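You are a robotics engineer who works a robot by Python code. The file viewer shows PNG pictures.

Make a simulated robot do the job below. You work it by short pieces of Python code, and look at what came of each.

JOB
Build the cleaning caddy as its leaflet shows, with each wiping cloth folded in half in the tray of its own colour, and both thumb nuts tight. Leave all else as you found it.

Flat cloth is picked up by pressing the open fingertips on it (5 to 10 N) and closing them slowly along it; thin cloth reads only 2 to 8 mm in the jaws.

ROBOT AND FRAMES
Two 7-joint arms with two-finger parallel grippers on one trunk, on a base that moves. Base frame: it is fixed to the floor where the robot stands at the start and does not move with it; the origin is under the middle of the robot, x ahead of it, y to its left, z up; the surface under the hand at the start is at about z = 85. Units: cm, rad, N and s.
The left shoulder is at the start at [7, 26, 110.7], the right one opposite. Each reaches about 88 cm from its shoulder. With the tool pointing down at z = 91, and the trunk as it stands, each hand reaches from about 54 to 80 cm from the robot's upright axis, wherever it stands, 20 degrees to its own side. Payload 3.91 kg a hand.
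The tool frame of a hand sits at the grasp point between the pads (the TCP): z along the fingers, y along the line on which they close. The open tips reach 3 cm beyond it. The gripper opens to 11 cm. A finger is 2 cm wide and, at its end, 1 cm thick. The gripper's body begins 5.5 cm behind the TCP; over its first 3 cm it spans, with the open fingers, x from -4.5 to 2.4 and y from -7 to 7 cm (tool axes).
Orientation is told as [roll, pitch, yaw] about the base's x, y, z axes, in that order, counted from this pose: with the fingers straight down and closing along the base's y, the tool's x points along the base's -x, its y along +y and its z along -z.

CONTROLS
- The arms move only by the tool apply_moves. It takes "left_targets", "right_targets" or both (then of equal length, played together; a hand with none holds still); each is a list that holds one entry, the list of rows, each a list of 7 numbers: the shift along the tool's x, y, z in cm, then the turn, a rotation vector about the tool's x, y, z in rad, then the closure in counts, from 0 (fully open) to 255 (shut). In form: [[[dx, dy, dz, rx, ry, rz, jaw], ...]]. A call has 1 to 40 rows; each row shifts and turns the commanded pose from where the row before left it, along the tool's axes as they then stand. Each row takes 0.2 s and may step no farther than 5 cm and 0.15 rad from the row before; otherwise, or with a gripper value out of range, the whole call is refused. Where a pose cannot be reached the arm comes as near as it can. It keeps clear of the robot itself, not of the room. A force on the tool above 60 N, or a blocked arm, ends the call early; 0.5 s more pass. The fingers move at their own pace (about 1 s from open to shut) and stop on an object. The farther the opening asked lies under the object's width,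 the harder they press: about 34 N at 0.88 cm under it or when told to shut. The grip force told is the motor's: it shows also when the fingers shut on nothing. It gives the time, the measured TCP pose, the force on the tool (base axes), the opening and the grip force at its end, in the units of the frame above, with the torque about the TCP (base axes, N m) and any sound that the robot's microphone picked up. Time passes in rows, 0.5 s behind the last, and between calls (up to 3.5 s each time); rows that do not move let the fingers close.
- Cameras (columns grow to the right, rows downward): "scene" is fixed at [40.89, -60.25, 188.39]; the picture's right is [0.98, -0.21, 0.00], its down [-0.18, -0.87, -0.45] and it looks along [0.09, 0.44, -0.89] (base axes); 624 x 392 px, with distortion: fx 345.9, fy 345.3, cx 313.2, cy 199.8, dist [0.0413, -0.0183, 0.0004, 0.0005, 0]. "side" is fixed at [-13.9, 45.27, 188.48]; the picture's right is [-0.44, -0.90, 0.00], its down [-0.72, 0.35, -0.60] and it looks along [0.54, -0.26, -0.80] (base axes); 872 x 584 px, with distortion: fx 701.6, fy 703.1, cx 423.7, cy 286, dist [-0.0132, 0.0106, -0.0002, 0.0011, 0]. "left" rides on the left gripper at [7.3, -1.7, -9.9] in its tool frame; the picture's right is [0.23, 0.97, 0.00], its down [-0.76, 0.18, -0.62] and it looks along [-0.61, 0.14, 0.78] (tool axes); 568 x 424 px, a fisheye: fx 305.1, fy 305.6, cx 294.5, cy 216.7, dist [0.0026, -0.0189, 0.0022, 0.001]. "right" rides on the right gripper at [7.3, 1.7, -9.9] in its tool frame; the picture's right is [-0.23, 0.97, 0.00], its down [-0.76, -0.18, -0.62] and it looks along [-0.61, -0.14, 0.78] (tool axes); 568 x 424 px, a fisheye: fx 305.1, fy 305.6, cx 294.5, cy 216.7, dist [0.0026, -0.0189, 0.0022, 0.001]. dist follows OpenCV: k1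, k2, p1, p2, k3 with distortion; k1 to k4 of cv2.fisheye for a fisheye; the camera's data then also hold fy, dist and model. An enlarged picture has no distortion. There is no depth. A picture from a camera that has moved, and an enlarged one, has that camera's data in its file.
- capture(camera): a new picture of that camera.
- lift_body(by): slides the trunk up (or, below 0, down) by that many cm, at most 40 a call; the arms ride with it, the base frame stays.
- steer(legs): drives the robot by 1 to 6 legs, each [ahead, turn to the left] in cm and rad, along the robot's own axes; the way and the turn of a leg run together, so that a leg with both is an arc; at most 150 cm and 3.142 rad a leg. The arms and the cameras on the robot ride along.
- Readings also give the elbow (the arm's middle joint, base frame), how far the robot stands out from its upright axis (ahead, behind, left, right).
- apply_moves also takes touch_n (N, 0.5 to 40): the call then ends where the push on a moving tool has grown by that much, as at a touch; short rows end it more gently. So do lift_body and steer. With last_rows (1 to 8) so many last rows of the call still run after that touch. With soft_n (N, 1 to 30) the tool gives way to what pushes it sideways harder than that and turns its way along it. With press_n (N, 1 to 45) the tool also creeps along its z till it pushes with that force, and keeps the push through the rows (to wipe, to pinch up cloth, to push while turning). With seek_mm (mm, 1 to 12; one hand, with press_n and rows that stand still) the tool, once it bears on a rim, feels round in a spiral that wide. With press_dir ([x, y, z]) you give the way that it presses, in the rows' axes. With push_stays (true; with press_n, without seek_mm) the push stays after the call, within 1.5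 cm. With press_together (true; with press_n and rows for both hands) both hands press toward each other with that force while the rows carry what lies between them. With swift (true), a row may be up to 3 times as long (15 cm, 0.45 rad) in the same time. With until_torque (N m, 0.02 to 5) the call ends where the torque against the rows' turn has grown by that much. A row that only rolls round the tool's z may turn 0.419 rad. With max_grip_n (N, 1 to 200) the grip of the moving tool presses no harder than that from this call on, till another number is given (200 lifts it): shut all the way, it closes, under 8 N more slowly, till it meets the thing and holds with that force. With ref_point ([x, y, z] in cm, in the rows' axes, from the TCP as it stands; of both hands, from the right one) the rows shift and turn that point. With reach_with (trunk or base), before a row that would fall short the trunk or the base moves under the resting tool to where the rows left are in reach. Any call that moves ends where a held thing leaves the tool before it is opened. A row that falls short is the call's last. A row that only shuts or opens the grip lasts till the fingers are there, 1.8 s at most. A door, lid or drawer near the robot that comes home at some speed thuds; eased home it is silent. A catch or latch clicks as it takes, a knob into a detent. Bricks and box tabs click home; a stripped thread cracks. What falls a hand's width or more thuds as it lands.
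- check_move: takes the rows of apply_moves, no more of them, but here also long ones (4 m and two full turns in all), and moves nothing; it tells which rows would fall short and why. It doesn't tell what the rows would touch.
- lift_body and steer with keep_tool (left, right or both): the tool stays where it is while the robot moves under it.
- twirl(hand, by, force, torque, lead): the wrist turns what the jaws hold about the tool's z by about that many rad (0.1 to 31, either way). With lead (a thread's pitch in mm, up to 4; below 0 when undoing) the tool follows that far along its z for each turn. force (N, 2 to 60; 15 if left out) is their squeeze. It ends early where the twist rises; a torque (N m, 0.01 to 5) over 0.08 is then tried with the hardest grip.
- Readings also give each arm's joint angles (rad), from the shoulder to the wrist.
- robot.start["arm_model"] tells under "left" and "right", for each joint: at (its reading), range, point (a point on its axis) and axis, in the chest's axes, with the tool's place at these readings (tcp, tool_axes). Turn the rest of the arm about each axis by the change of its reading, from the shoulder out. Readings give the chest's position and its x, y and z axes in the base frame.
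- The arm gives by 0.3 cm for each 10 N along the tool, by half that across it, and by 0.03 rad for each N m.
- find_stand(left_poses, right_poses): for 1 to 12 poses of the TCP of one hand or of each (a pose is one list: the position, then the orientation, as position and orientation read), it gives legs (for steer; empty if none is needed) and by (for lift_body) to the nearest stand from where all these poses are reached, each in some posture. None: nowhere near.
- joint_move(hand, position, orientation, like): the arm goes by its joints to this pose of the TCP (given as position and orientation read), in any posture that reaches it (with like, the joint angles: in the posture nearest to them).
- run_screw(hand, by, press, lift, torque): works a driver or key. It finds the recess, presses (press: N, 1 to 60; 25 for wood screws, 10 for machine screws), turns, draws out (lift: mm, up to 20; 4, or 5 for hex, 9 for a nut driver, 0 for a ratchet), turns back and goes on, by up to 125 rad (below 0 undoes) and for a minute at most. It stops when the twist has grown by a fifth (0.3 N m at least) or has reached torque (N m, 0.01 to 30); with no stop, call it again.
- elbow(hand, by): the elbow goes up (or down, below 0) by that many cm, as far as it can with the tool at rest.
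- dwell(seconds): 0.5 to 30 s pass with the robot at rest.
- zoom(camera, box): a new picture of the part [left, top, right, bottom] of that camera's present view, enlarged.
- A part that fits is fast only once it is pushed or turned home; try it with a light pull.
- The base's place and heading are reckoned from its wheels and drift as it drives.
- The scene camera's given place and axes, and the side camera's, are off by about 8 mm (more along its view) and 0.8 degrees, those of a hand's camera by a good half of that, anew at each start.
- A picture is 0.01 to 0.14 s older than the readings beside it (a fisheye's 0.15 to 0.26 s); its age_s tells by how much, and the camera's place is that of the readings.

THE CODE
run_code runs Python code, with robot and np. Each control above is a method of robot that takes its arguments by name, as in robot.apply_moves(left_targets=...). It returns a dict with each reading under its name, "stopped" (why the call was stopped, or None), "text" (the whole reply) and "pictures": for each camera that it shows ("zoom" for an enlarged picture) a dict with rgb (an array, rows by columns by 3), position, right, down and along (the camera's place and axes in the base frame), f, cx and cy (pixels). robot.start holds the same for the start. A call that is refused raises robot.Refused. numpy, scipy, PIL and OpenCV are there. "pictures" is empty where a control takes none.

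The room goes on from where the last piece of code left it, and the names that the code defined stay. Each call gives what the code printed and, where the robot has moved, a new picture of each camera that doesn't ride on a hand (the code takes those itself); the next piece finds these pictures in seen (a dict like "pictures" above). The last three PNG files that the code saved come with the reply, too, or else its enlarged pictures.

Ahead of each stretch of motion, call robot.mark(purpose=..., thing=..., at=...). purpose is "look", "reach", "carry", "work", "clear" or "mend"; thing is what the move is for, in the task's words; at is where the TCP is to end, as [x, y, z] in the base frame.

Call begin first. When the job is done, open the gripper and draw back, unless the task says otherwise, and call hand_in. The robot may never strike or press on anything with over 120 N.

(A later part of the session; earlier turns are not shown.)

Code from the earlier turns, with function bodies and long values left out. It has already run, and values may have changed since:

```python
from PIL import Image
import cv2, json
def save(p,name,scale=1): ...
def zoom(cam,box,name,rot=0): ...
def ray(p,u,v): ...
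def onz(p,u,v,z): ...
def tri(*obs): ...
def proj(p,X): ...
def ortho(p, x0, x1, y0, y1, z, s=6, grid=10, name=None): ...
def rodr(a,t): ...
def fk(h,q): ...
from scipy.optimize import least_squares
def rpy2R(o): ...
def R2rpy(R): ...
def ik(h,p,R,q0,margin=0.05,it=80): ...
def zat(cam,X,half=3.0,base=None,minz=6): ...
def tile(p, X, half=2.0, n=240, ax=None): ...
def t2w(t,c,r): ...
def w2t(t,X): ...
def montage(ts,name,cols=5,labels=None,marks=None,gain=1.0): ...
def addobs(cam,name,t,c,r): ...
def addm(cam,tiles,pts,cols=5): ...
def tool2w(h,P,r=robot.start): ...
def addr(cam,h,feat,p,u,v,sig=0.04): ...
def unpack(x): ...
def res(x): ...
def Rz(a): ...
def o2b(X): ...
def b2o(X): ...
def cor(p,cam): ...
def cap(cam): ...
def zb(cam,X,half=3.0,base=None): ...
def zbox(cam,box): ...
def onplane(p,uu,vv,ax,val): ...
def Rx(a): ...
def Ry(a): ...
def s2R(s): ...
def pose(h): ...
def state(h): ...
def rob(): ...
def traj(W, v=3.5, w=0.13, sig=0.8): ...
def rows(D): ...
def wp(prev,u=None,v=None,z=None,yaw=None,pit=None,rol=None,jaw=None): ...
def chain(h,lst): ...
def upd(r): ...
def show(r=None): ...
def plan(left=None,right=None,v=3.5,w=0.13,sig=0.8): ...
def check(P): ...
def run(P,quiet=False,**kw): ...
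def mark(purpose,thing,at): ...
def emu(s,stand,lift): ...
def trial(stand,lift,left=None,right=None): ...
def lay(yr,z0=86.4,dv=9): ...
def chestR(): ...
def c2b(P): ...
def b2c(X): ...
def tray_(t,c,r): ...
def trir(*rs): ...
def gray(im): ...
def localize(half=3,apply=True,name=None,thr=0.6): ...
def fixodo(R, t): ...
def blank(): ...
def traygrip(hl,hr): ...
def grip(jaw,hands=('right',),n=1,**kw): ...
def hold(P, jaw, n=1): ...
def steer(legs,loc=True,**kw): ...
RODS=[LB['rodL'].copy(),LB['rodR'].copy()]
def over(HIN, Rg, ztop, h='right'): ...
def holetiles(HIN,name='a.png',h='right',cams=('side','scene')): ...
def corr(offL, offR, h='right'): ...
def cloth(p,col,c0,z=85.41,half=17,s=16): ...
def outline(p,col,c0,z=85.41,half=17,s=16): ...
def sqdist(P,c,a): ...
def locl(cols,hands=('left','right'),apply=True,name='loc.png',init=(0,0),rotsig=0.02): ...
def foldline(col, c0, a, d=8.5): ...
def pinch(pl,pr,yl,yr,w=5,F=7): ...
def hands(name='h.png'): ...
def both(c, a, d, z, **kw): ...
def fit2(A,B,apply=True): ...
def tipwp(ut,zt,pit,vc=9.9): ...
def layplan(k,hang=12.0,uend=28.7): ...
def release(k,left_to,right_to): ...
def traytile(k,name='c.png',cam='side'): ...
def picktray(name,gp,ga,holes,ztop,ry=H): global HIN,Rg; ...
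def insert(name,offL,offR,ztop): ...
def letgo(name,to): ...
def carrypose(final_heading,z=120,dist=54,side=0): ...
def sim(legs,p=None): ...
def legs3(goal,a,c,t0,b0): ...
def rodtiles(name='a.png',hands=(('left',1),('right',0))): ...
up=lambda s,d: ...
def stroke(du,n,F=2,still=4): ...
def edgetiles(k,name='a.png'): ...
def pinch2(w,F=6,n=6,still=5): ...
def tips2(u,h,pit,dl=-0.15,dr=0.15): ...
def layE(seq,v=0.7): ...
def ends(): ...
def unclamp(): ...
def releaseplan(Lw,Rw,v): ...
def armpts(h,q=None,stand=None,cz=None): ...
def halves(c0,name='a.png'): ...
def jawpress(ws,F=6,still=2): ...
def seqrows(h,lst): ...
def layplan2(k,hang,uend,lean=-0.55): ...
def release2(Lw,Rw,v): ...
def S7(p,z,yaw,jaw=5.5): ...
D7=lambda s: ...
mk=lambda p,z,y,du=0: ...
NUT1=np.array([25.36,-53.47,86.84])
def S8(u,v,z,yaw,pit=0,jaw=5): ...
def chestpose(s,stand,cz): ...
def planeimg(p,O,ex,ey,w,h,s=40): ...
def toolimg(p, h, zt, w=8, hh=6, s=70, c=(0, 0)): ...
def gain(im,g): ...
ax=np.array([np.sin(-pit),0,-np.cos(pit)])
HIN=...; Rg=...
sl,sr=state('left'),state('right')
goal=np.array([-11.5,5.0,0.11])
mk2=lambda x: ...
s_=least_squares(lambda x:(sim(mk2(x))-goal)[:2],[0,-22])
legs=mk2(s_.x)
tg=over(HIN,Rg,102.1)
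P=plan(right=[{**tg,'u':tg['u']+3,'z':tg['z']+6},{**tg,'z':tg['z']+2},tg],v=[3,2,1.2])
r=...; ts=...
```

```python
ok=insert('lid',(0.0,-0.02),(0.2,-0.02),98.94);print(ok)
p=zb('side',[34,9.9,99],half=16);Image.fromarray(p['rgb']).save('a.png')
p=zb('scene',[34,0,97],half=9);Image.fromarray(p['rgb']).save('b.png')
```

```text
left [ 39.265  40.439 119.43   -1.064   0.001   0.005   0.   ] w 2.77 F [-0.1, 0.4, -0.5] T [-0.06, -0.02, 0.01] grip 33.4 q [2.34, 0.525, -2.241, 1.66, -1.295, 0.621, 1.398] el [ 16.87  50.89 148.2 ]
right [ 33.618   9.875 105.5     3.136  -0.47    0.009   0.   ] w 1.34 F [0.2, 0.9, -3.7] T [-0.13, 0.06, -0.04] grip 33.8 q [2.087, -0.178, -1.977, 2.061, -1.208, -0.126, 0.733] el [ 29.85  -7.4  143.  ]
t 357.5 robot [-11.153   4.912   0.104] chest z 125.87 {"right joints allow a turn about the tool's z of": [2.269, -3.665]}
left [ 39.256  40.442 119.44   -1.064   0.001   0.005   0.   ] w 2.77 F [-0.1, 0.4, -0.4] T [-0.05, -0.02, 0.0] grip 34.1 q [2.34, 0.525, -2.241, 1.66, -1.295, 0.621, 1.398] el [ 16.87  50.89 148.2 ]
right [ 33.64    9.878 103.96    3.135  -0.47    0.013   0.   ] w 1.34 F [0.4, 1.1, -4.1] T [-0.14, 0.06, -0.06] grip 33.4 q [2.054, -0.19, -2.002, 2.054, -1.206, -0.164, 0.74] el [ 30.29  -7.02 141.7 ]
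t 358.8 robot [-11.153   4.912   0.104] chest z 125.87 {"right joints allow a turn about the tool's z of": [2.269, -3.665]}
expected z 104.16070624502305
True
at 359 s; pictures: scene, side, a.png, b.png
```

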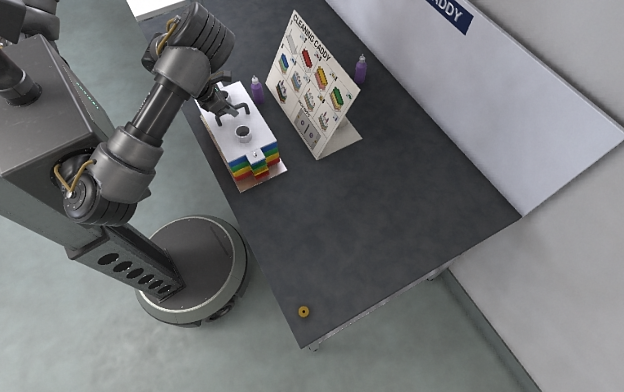

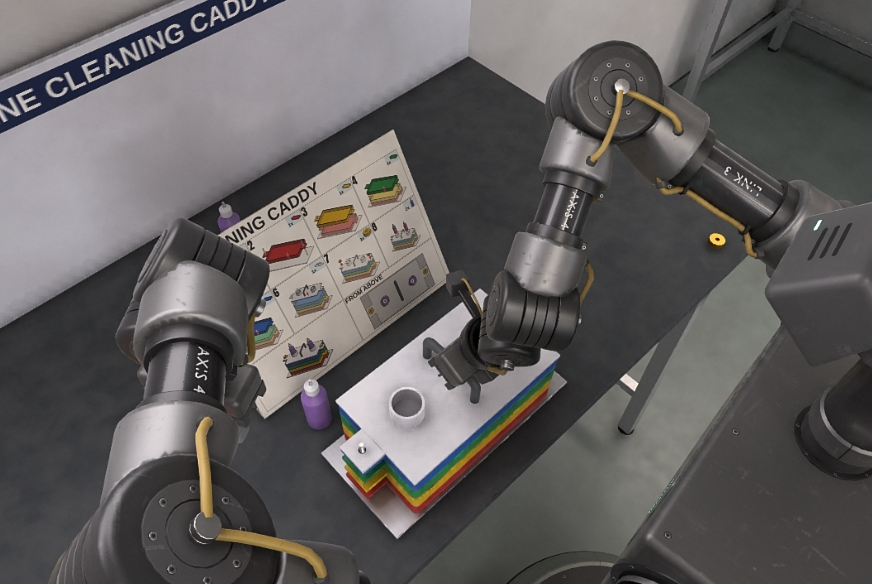

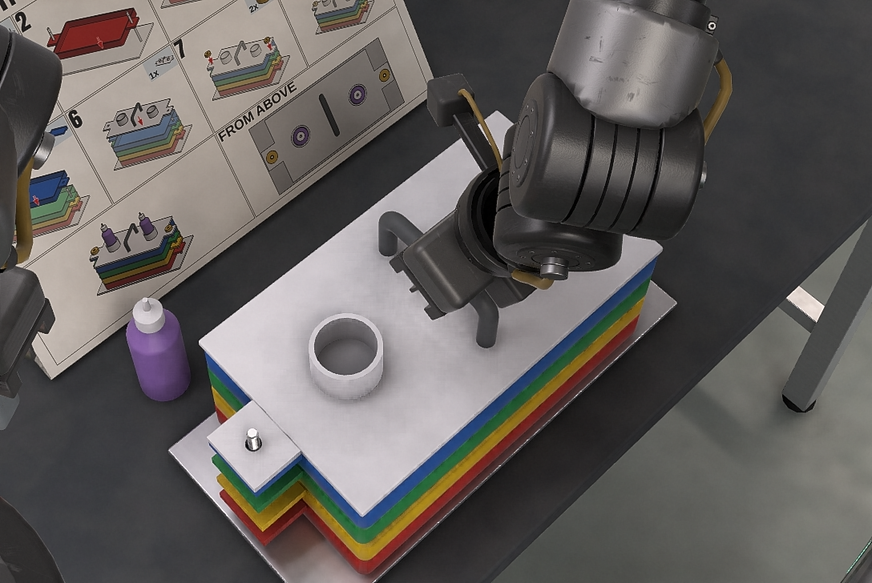

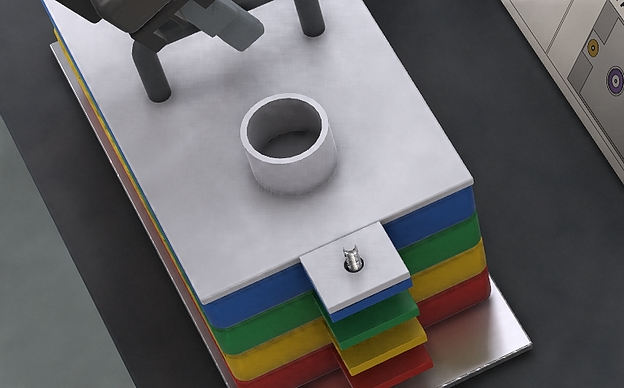

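```python
s=state('right')
r=run(plan(right=[dict(z=s[2]-0.7)],v=0.2,sig=0.3),touch_n=3.5)
ts=[]
for cam in('side','scene'):
    t=tile(zb(cam,NUT1,3),NUT1,half=2.5,n=400);t['marks']=[(200,200,34),(200,200,120)];ts.append(t)
montage(ts,'a.png',cols=2)
p=zb('left',RODS[0],1.5);Image.fromarray(p['rgb']).save('b.png')
```

```text
STOPPED: stopped in row 3 (right hand): the force on the tool changed by as much as was asked; the commanded pose now lies on the row's line, as far along as the tool got
left [ 39.259  40.452 119.42   -1.064   0.001   0.005   0.   ] w 2.77 F [-0.2, 0.5, -0.6] T [-0.06, -0.03, 0.0] grip 34.3 q [2.34, 0.525, -2.241, 1.66, -1.295, 0.621, 1.398] el [ 16.87  50.89 148.1 ]
right [ 33.665   9.891 103.95    3.135  -0.47    0.011   0.   ] w 1.34 F [0.6, 0.7, -2.5] T [-0.04, 0.05, -0.02] grip 33.4 q [2.053, -0.19, -2.002, 2.053, -1.206, -0.162, 0.738] el [ 30.32  -6.92 141.7 ]
t 359.8 robot [-11.153   4.912   0.104] chest z 125.87 {"right joints allow a turn about the tool's z of": [2.269, -3.665], 'stopped in row 3 (right hand)': "the force on the tool changed by as much as was asked; the commanded pose now lies on the row's line, as far along as the tool got"}
at 360 s; pictures: scene, side, a.png, b.png
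```

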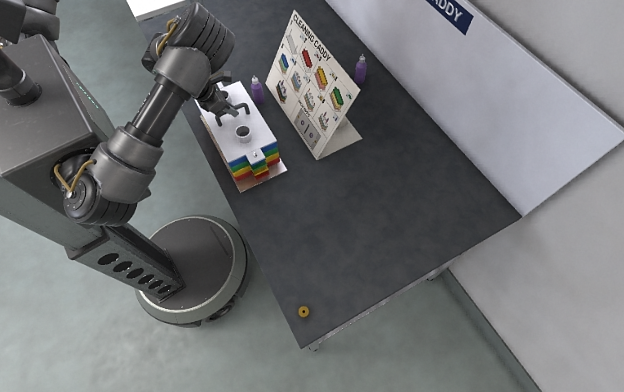

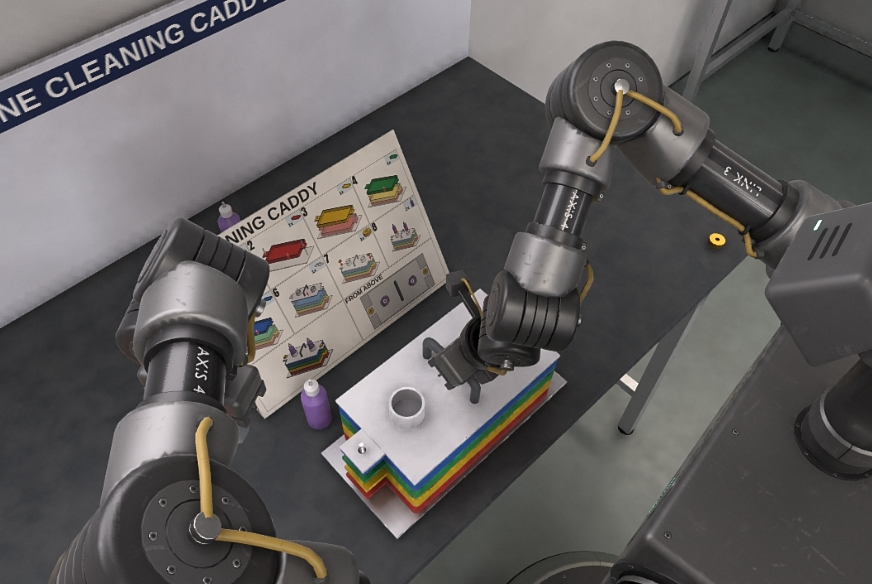

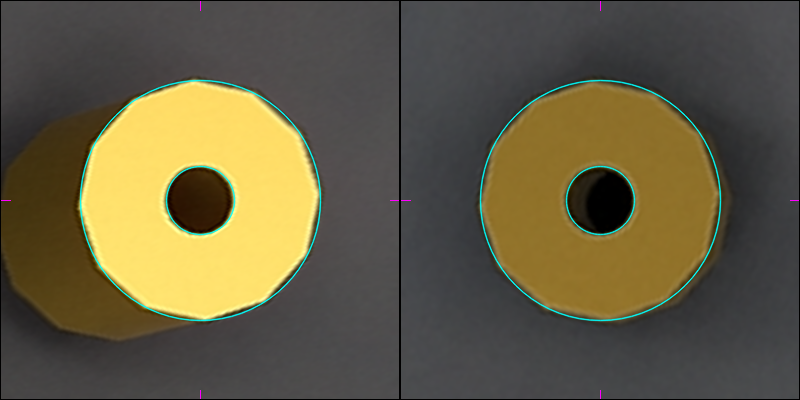

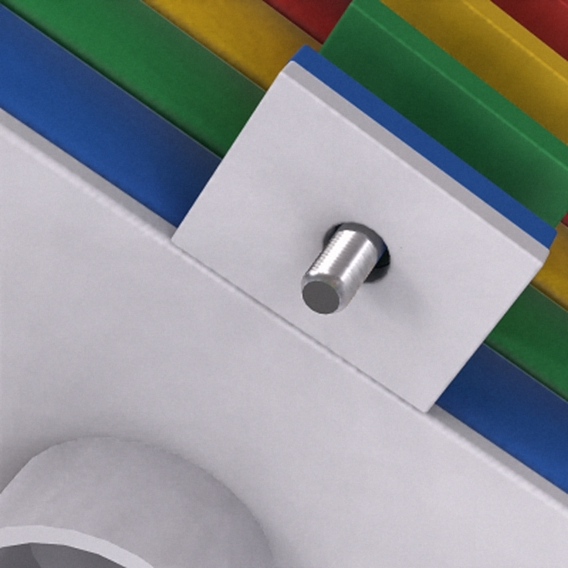

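```python
sr=state('right');sl=state('left');y1=4.50
up=sr[:3]-7*ax
P=plan(left=[dict(z=sl[2]-0.3),dict(u=36,v=32,z=113),dict(u=RODS[0][0],v=RODS[0][1],z=109,pit=0,rol=0)],
       right=[dict(u=up[0],v=up[1],z=up[2],jaw=3.5),dict(u=27,v=-25,z=108,pit=-0.1,yaw=4.0),dict(u=NUT1[0],v=NUT1[1],z=98,yaw=y1,pit=0,rol=0,jaw=5)],v=[2.2,3.8,3.5])
D=P['right'];D[:,6]=np.maximum(D[:,6],3.5);P['right']=np.vstack([sr,wp(sr,jaw=3.5),D[1:]]);P['left']=np.vstack([sl,sl,P['left'][1:]])
P['right']=np.vstack([P['right'][:-2]]+[wp(P['right'][-1],z=z) for z in(96,93.5,92.2,92)]);P['left']=np.vstack([P['left'],P['left'][-1:],P['left'][-1:]])
print(P['right'][-8:].round(2))
r=check(P)
```

```text
[[ 26.06 -41.25 102.29   4.29  -0.04   0.     4.36]
 [ 25.88 -44.47 101.16   4.34  -0.03   0.     4.53]
 [ 25.69 -47.67 100.04   4.4   -0.02   0.     4.69]
 [ 25.52 -50.68  98.98   4.45  -0.01   0.     4.85]
 [ 25.36 -53.47  96.     4.5    0.     0.     5.  ]
 [ 25.36 -53.47  93.5    4.5    0.     0.     5.  ]
 [ 25.36 -53.47  92.2    4.5    0.     0.     5.  ]
 [ 25.36 -53.47  92.     4.5    0.     0.     5.  ]]
27 rows: right hand would fall short: row 11, 12, 13, 14, 15, 16, 17, 18, 19, 20, 21, 22, 23, 24 (row 11: joint 3, 4 at its end (1 is at the shoulder); short by 3.2 cm and 0.087 rad; another posture of the arm reaches the last pose; with reach_with the robot looks for a place from which the rows are in reach)
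at 360 s; pictures: scene, side
```

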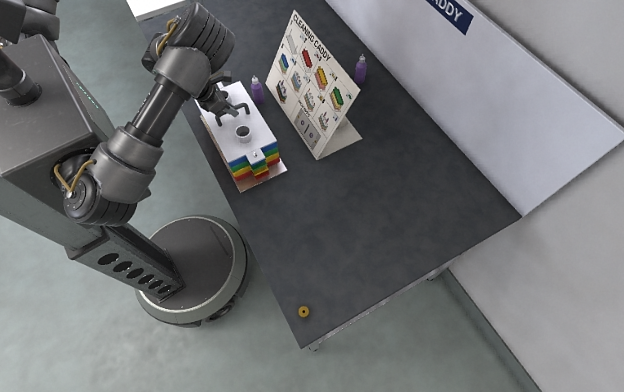

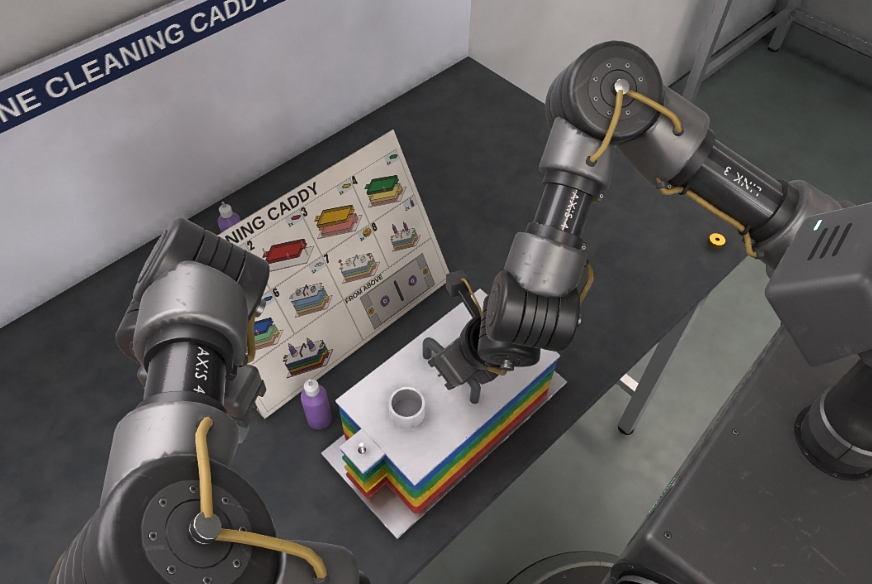

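```python
up=sr[:3]+[-1,0,6]
P=plan(left=[dict(z=sl[2]-0.3),dict(u=38,v=37,z=116),dict(u=35,v=29.5,z=112),dict(u=RODS[0][0],v=RODS[0][1],z=109.5,pit=0,rol=0),dict(z=109)],
       right=[dict(u=up[0],v=up[1],z=up[2],jaw=3.5,pit=-0.4),dict(u=35,v=-10,z=110,pit=-0.1,yaw=3.5),dict(u=33,v=-35,z=104,pit=0,yaw=4.1),dict(u=NUT1[0],v=NUT1[1],z=96,yaw=y1,pit=0,rol=0,jaw=5),dict(z=92)],v=[2.2,3.8,3.8,3.5,2])
D=P['right'];D[:,6]=np.maximum(D[:,6],3.5);P['right']=np.vstack([sr,wp(sr,jaw=3.5),D[1:]]);P['left']=np.vstack([sl,sl,P['left'][1:]])
r=check(P)
if 'every row' in r['text']:
    mark('clear','lid',[*NUT1[:2],92]);r=run(P)
    pp,R=pose('left');p=zb('left',RODS[0],3)
    a=toolimg(p,'left',(RODS[0]-pp)@R[:,2],w=6,hh=6)
    b=toolimg(zb('left',pp+2*R[:,2],2.5),'left',1.83,w=6,hh=6)
    Image.fromarray(np.hstack([a,b])).save('a.png');print('rod in left tool',R.T@(RODS[0]-pp))
    X=pp+1.83*R[:,2];ts=[]
    for cam in('scene','side'):
        t=tile(zb(cam,X,3),X,half=2.5,n=400);t['marks']=[(200,200,34),(200,200,120)];ts.append(t)
    montage(ts,'b.png',cols=2)
    pp,R=pose('right');p=zb('right',pp+4*R[:,2],4.5)
    Image.fromarray(gain(np.hstack([toolimg(p,'right',3),toolimg(p,'right',pp[2]-86.84)]),1.4)).save('c.png')
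```

```text
27 rows: right hand would fall short: row 22, 23, 24 (row 22: joint 3, 5 at its end (1 is at the shoulder); short by 2.0 cm and 0.035 rad; another posture of the arm reaches the last pose; with reach_with the robot looks for a place from which the rows are in reach)
at 360 s; pictures: scene, side
```

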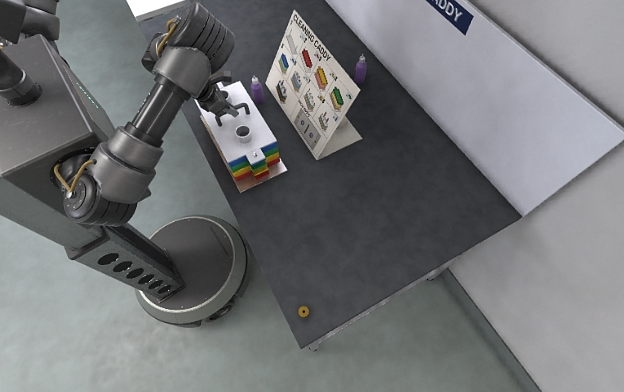

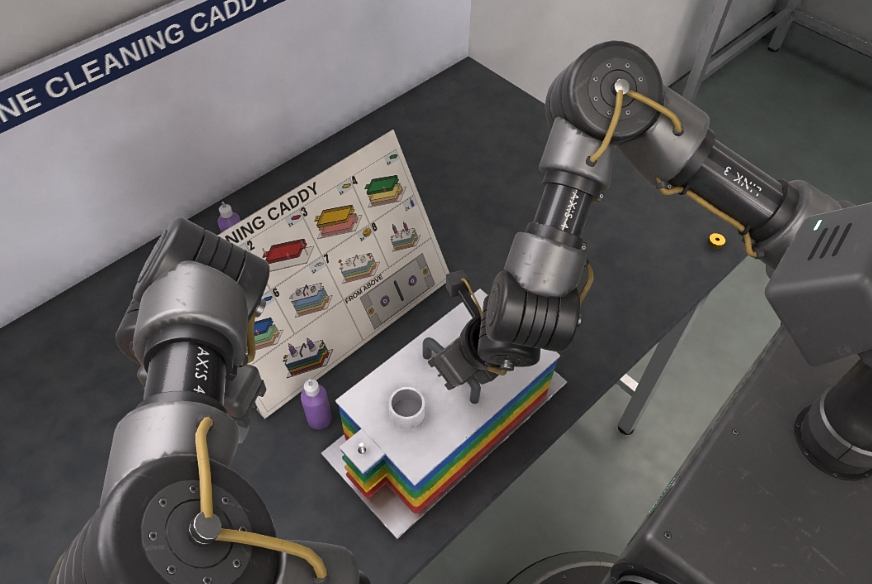

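```python
def pathto(zs,y1):
    P=plan(left=[dict(z=sl[2]-0.3),dict(u=38,v=37,z=116),dict(u=35,v=29.5,z=112),dict(u=RODS[0][0],v=RODS[0][1],z=109,pit=0,rol=0)],
       right=[dict(u=up[0],v=up[1],z=up[2],jaw=3.5,pit=-0.4),dict(u=35,v=-11,z=109,pit=-0.1,yaw=3.5),dict(u=33,v=-33,z=zs[0],pit=0,yaw=(3.5+y1)/2),dict(u=NUT1[0],v=NUT1[1],z=zs[1],yaw=y1,pit=0,rol=0,jaw=5)],v=[2.2,3.8,3.8,3.2])
    D=P['right'];D[:,6]=np.maximum(D[:,6],3.5);P['right']=np.vstack([sr,wp(sr,jaw=3.5),D[1:]]);P['left']=np.vstack([sl,sl,P['left'][1:]]);return P
for zs,y1 in(((97,92),4.5),((97,92),3.978)):
    P=pathto(zs,y1);r=check({h:np.vstack([D,wp(D[-1],z=88.7) if h=='right' else D[-1]]) for h,D in P.items()})
```

```text
27 rows: every row is in reach
27 rows: every row is in reach
at 360 s; pictures: scene, side
```

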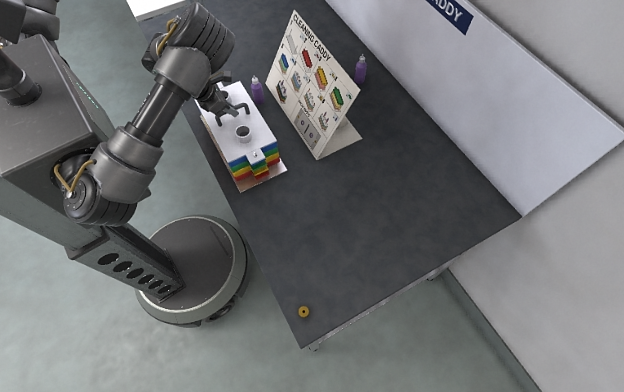

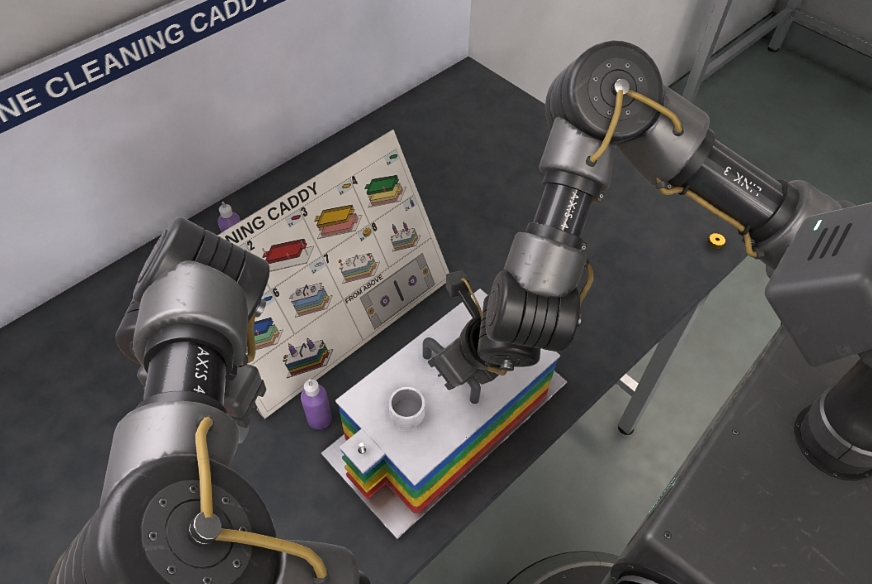

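```python
y1=4.5;P=pathto((97,92),y1)
mark('clear','lid',[*NUT1[:2],92]);r=run(P)
pp,R=pose('left');p=zb('left',RODS[0],3)
a=toolimg(p,'left',(RODS[0]-pp)@R[:,2],w=6,hh=6)
b=toolimg(zb('left',pp+2*R[:,2],2.5),'left',1.83,w=6,hh=6)
Image.fromarray(np.hstack([a,b])).save('a.png');print('rod in left tool',R.T@(RODS[0]-pp))
X=pp+1.83*R[:,2];ts=[]
for cam in('scene','side'):
    t=tile(zb(cam,X,3),X,half=2.5,n=400);t['marks']=[(200,200,34),(200,200,120)];ts.append(t)
t=tile(zb('scene',RODS[0],3),RODS[0],half=2.5,n=400);t['marks']=[(200,200,32)];ts.append(t)
montage(ts,'b.png',cols=3)
pp,R=pose('right');p=zb('right',pp+4*R[:,2],4.5)
Image.fromarray(gain(np.hstack([toolimg(p,'right',3),toolimg(p,'right',pp[2]-86.84)]),1.4)).save('c.png')
```

```text
left [ 33.894  26.539 109.08   -1.062  -0.001   0.006   0.   ] w 2.77 F [-0.2, 0.6, -0.7] T [-0.08, -0.04, 0.01] grip 33.6 q [2.121, 0.389, -2.046, 2.019, -1.134, 0.351, 1.988] el [ 23.1   46.44 143.6 ]
right [ 25.355 -53.599  92.01    4.504  -0.      0.002   5.   ] w 4.84 F [0.0, -0.1, 0.0] T [0.01, 0.0, -0.01] grip 0.1 q [1.885, 1.635, -2.133, 1.817, -1.332, -0.077, -2.649] el [  3.18 -57.92 124.4 ]
t 366.1 robot [-11.153   4.912   0.104] chest z 125.95 {"left joints allow a turn about the tool's z of": [5.061, -1.047], "right joints allow a turn about the tool's z of": [5.585, -0.349]}
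rod in left tool [0.02 0.09 8.58]
at 366 s; pictures: scene, side, a.png, b.png, c.png
```

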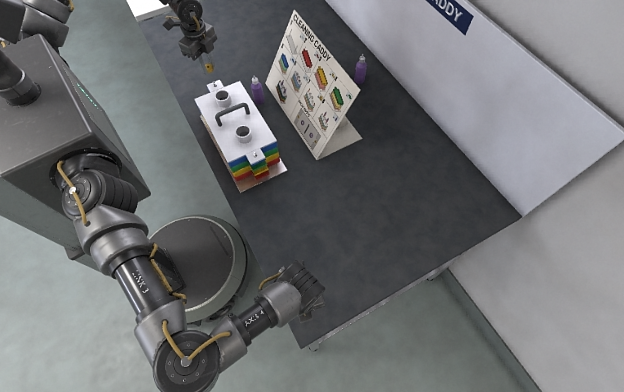

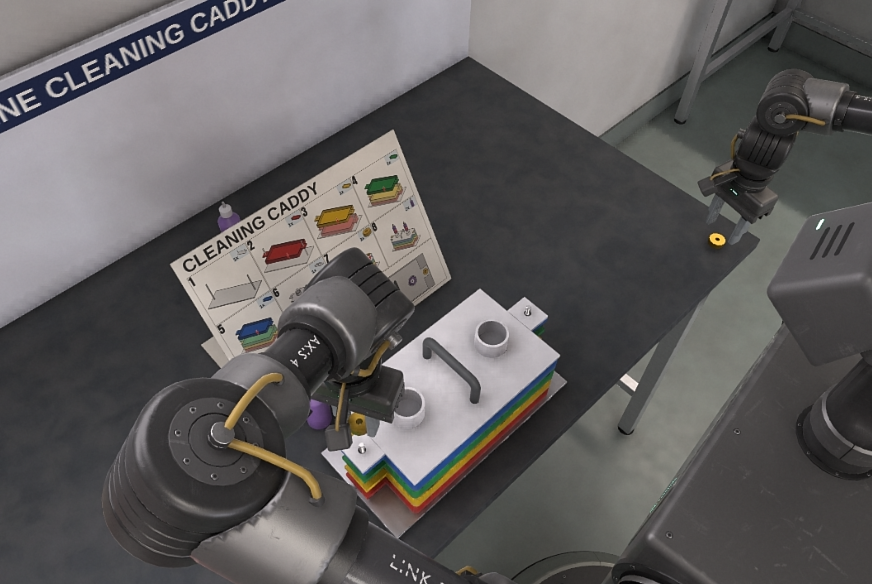

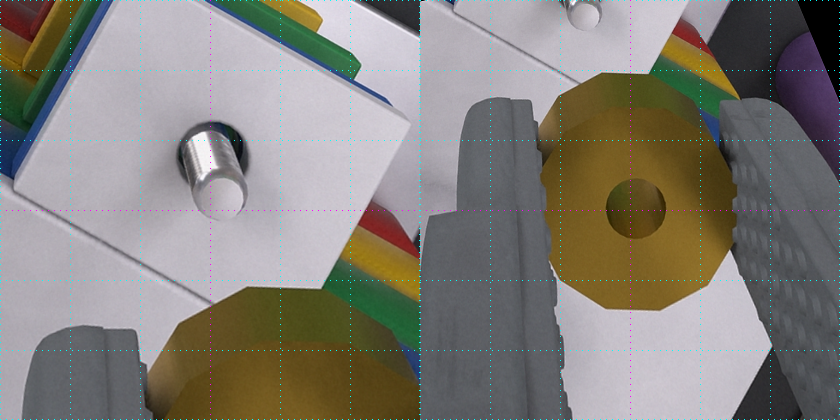

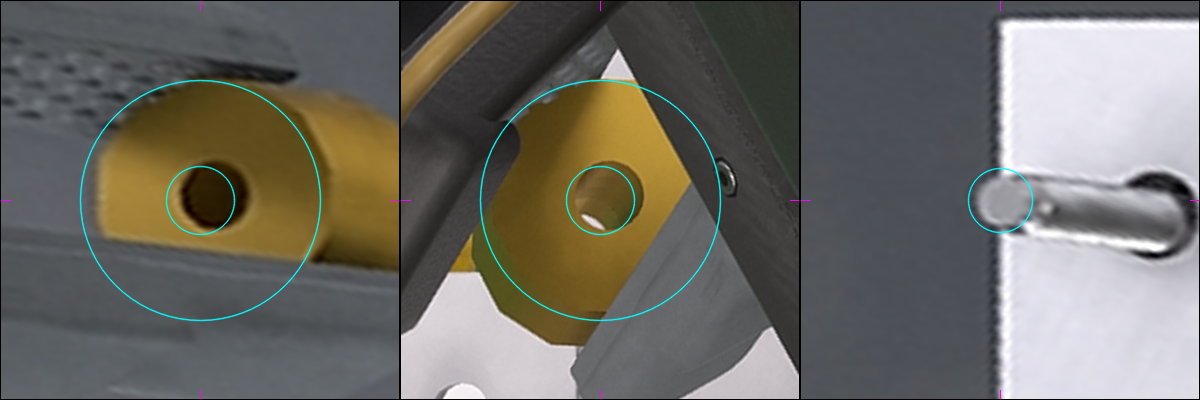

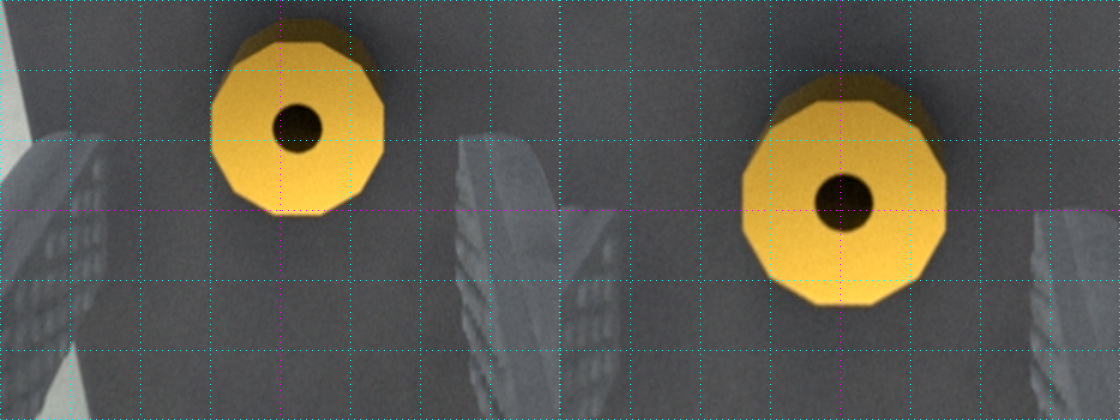

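```python
pp,R=pose('right');g=pp+0.06*R[:,0]+0.02*R[:,1]
P=plan(left=[dict(u=33.89,v=26.74,z=104.4,pit=0,rol=0)],right=[dict(u=g[0],v=g[1],z=88.7,pit=0,rol=0,jaw=4.2)],v=1.3)
P={'left':np.vstack([P['left'],P['left'][-1]]),'right':np.vstack([P['right'],wp(P['right'][-1],jaw=0)])}
mark('reach','thumb nut',[g[0],g[1],88.7]);r=run(P)
def nuttiles(h,zt=1.83,name='b.png'):
    pp,R=pose(h);X=pp+zt*R[:,2];ts=[];print(h,'nut top by arm',X)
    for cam in('scene','side'):
        t=tile(zb(cam,X,3),X,half=2.5,n=400);t['marks']=[(200,200,34),(200,200,120)];ts.append(t)
    t=dict(im=gain(toolimg(zb(h,X,2.5),h,zt,w=5,hh=5,s=80),1.3));ts.append(t)
    Image.fromarray(np.hstack([cv2.circle(np.ascontiguousarray(t['im']),(200,200),34,(0,255,255),1) for t in ts])).save(name)
nuttiles('left',name='a.png');nuttiles('right',pose('right')[0][2]-86.84,name='b.png')
p=zb('scene',RODS[0]+[0,0,1],3);Image.fromarray(p['rgb']).save('c.png')
```

```text
left [ 33.864  26.738 104.39   -1.062  -0.002  -0.004   0.   ] w 2.77 F [0.0, 0.3, -0.6] T [-0.04, 0.0, 0.0] grip 34.1 q [2.035, 0.389, -2.091, 2.028, -1.084, 0.241, 1.99] el [ 24.55  46.71 140.6 ]
right [ 25.44  -53.532  88.68    4.502   0.002   0.005   0.   ] w 2.77 F [-0.6, 0.1, 0.6] T [0.0, -0.03, 0.0] grip 34.1 q [1.803, 1.595, -2.199, 1.78, -1.183, -0.082, -2.658] el [  4.39 -57.79 124.4 ]
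t 368.8 robot [-11.153   4.912   0.104] chest z 125.85 {"left joints allow a turn about the tool's z of": [5.061, -1.047], "right joints allow a turn about the tool's z of": [5.585, -0.349]}
left nut top by arm [ 33.87  26.73 102.56]
right nut top by arm [ 25.44 -53.52  86.84]
at 369 s; pictures: scene, side, a.png, b.png, c.png
```

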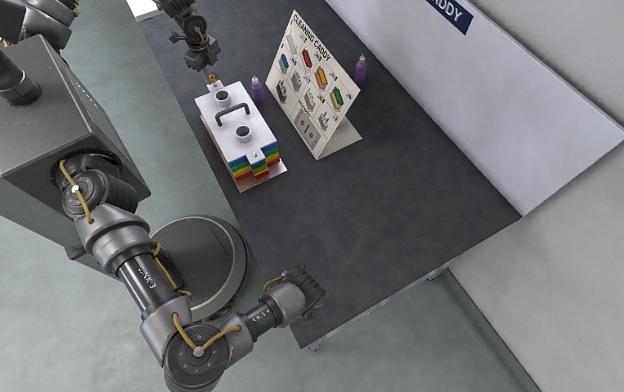

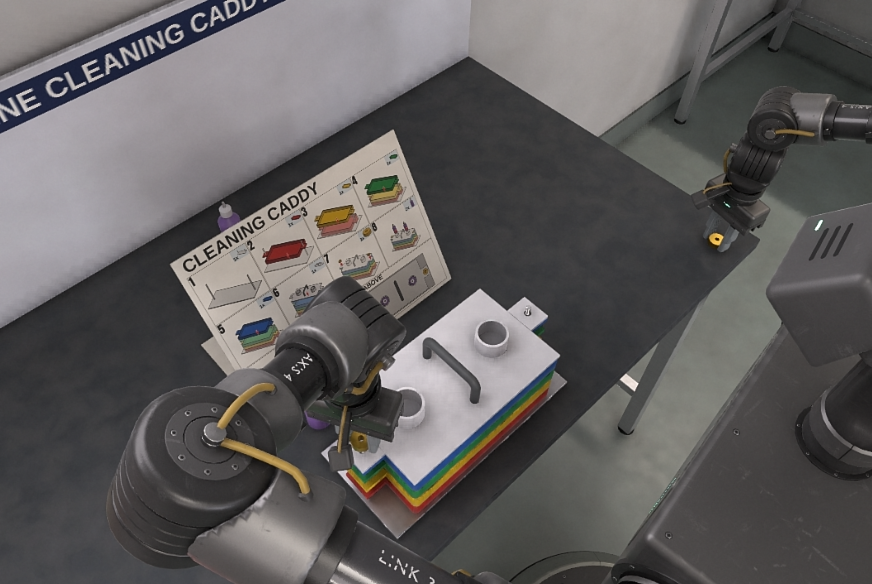

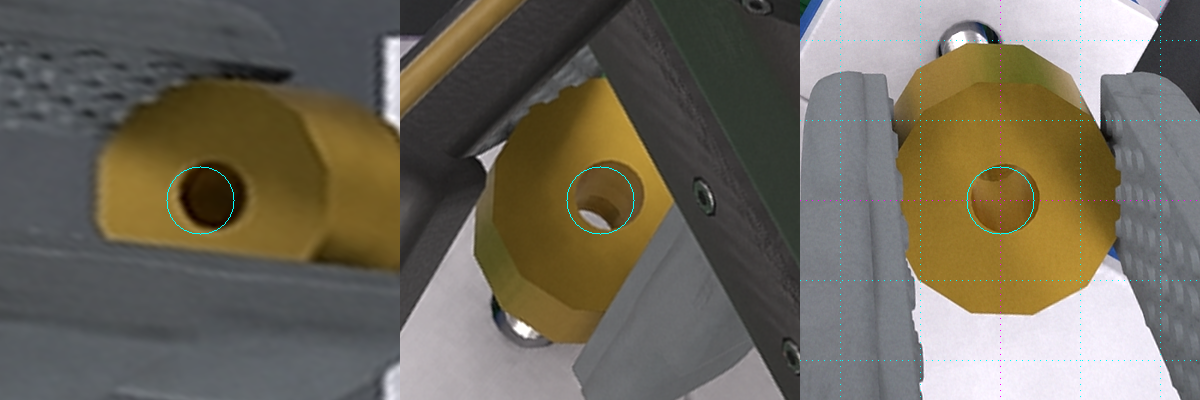

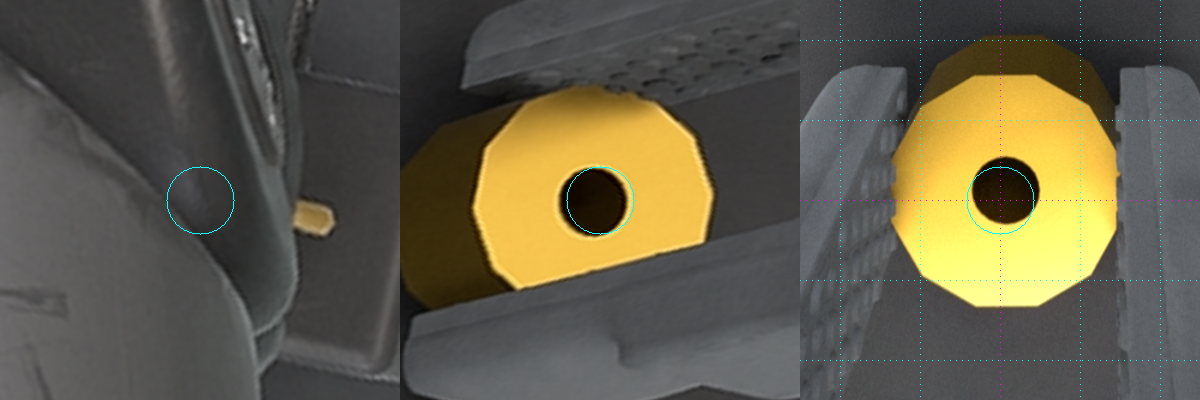

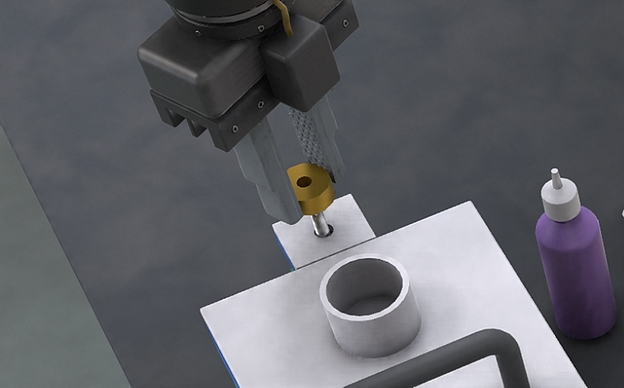

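```python
mark('work','thumb nut',[33.87,26.74,103.7])
r=robot.apply_moves(left_targets=[[[0,0,0,0,0,0,255]]*7],press_n=4);upd(r);show(r);print(r['text'])
nuttiles('left',name='a.png')
```

```text
left [ 33.937  26.735 103.62   -1.062  -0.002  -0.004   0.   ] w 2.69 F [-0.5, 0.6, -0.3] T [-0.04, 0.02, 0.0] grip 33.7 q [2.018, 0.387, -2.096, 2.023, -1.08, 0.223, 1.986] el [ 24.84  46.61 140.  ]
right [ 25.45  -53.535  88.68    4.504   0.003   0.003   0.   ] w 2.77 F [-0.5, -0.1, 0.3] T [0.0, -0.01, -0.01] grip 33.8 q [1.803, 1.595, -2.199, 1.78, -1.183, -0.082, -2.658] el [  4.39 -57.79 124.4 ]
t 370.5 robot [-11.153   4.912   0.104] chest z 125.85 {'left_mean force': [-0.24, 0.42, -0.22], 'right_mean force': [-0.49, 0.09, 0.46], "left joints allow a turn about the tool's z of": [5.061, -1.047]}
time: 370.5
left_position: [23.91, 36.42, 103.62]
left_orientation: [0.0, -0.005, -0.747]
left_force: [-0.5, 0.6, -0.3]
left_mean force: [-0.24, 0.42, -0.22]
left_wrist_torque: [-0.04, 0.02, 0.0]
left_gripper_width: 2.69
left_finger_force: 33.7
left_joint angles: [2.018, 0.387, -2.096, 2.023, -1.08, 0.223, 1.986]
left_elbow: [9.1, 52.5, 140.0]
right_position: [40.71, -42.53, 88.68]
right_orientation: [-0.003, 0.002, -1.464]
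right_force: [-0.5, -0.1, 0.3]
right_mean force: [-0.49, 0.09, 0.46]
right_wrist_torque: [0.0, -0.01, -0.01]
right_gripper_width: 2.77
right_finger_force: 33.8
right_joint angles: [1.803, 1.595, -2.199, 1.78, -1.183, -0.082, -2.658]
right_elbow: [22.0, -53.1, 124.4]
left joints allow a turn about the tool's z of: [5.061, -1.047]
trunk travel left (down, up): [-76.9, 17.1]
robot x, y, heading: [-12.2, 1.7, 0.419]
stands out: [53.0, 28.0, 45.0, 70.0]
chest position: [-12.22, 1.61, 125.85]
chest axes: [[0.9131, 0.4077, -0.0001], [-0.4077, 0.9131, 0.0], [0.0001, 0.0, 1.0]]
left nut top by arm [ 33.94  26.73 101.79]
at 371 s; pictures: scene, side, a.png
```

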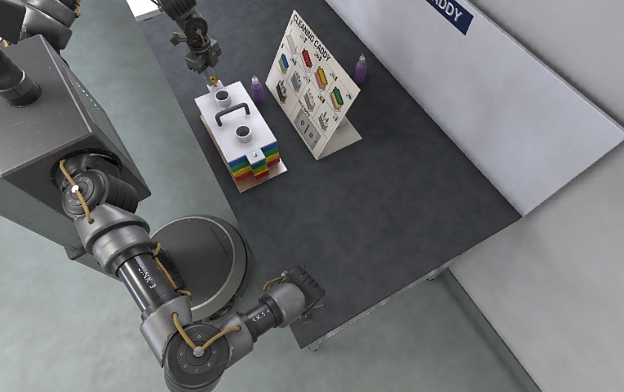

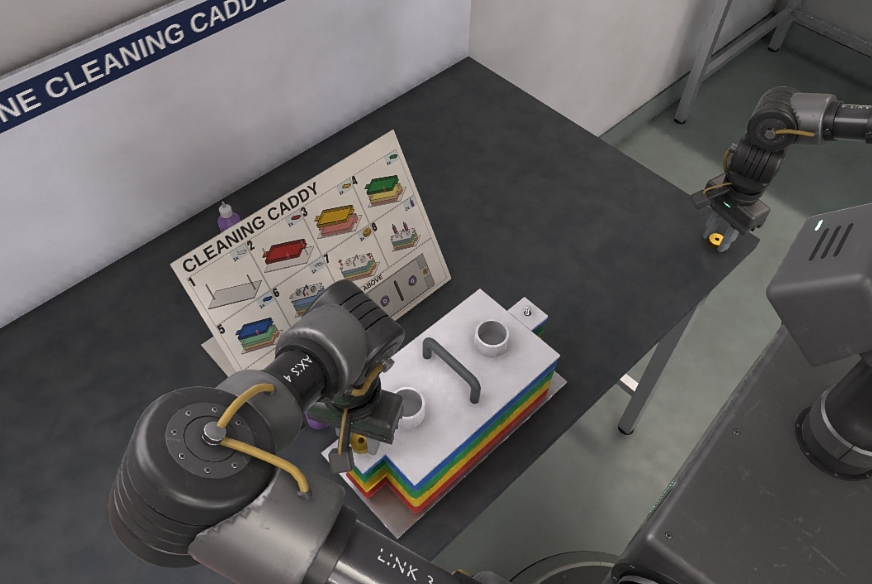

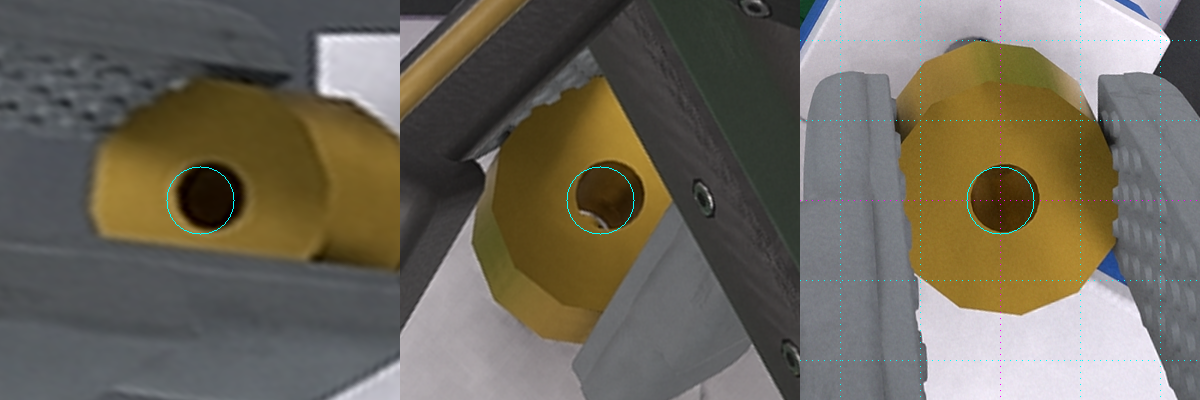

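```python
r=robot.apply_moves(left_targets=[[[0,0,0,0,0,0,255]]*5],press_n=4);upd(r);show(r)
nuttiles('left',name='a.png')
p=zb('scene',RODS[0]+[0,0,0],2.5);Image.fromarray(p['rgb']).save('c.png')
```

```text
left [ 33.937  26.735 102.95   -1.062  -0.002  -0.004   0.   ] w 2.69 F [-0.5, 0.5, -0.2] T [0.0, 0.0, 0.01] grip 34.0 q [2.002, 0.386, -2.1, 2.021, -1.077, 0.209, 1.984] el [ 25.06  46.65 139.5 ]
right [ 25.45  -53.535  88.68    4.502   0.003   0.003   0.   ] w 2.77 F [-0.2, 0.1, 0.1] T [0.0, 0.0, -0.01] grip 34.0 q [1.803, 1.595, -2.199, 1.78, -1.183, -0.082, -2.658] el [  4.39 -57.79 124.4 ]
t 372.0 robot [-11.153   4.912   0.104] chest z 125.85 {'left_mean force': [-0.46, 0.51, -0.47], 'right_mean force': [-0.38, -0.02, 0.34], "left joints allow a turn about the tool's z of": [5.061, -1.047]}
left nut top by arm [ 33.94  26.73 101.12]
at 372 s; pictures: scene, side, a.png, c.png
```

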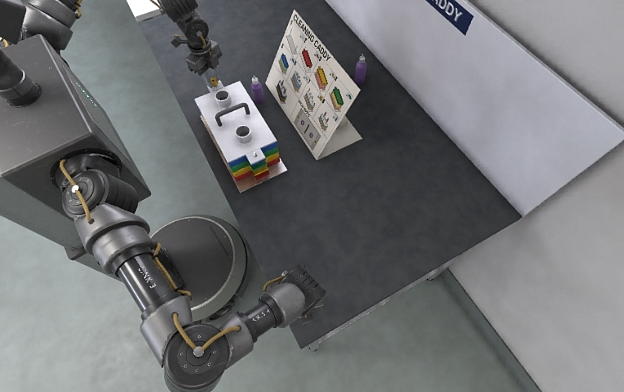

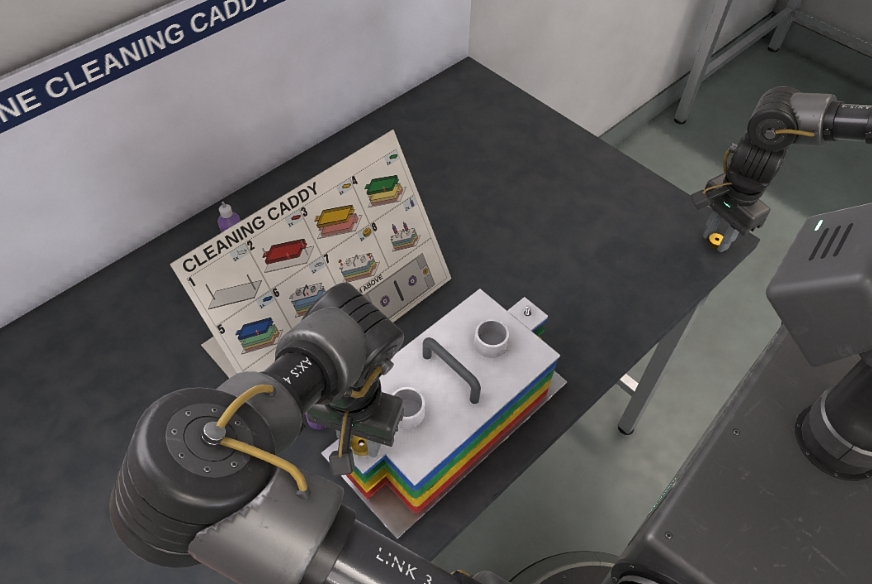

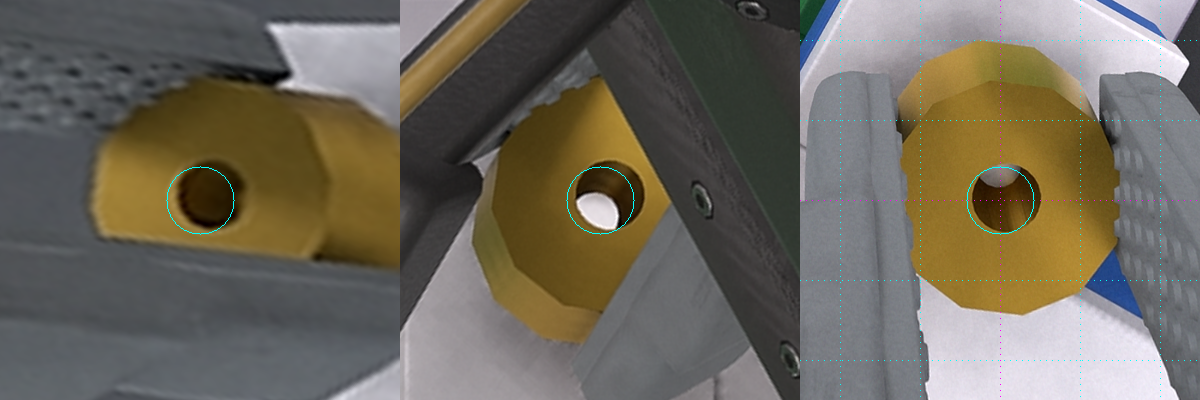

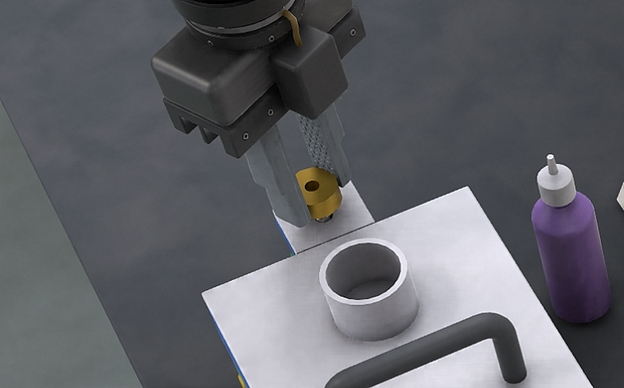

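```python
r=robot.apply_moves(left_targets=[[[0,0,0,0,0,0,255]]*7],press_n=5);upd(r);show(r)
nuttiles('left',name='a.png')
p=zb('scene',RODS[0]+[0,0,0],2.5);Image.fromarray(p['rgb']).save('c.png')
```

```text
left [ 33.899  26.779 102.52   -1.062  -0.001  -0.005   0.   ] w 2.69 F [-1.3, 1.6, 4.7] T [-0.08, 0.03, 0.01] grip 34.0 q [1.993, 0.386, -2.101, 2.018, -1.075, 0.201, 1.981] el [ 25.15  46.61 139.2 ]
right [ 25.44  -53.532  88.68    4.504   0.001   0.004   0.   ] w 2.77 F [0.1, 0.4, 0.2] T [0.01, -0.04, 0.0] grip 34.1 q [1.803, 1.595, -2.201, 1.78, -1.182, -0.082, -2.658] el [  4.39 -57.79 124.4 ]
t 373.6 robot [-11.153   4.912   0.104] chest z 125.85 {'left_mean force': [-1.04, 1.1, 2.24], 'right_mean force': [-0.14, 0.18, 0.22], "left joints allow a turn about the tool's z of": [5.061, -1.047]}
left nut top by arm [ 33.9   26.77 100.69]
at 374 s; pictures: scene, side, a.png, c.png
```

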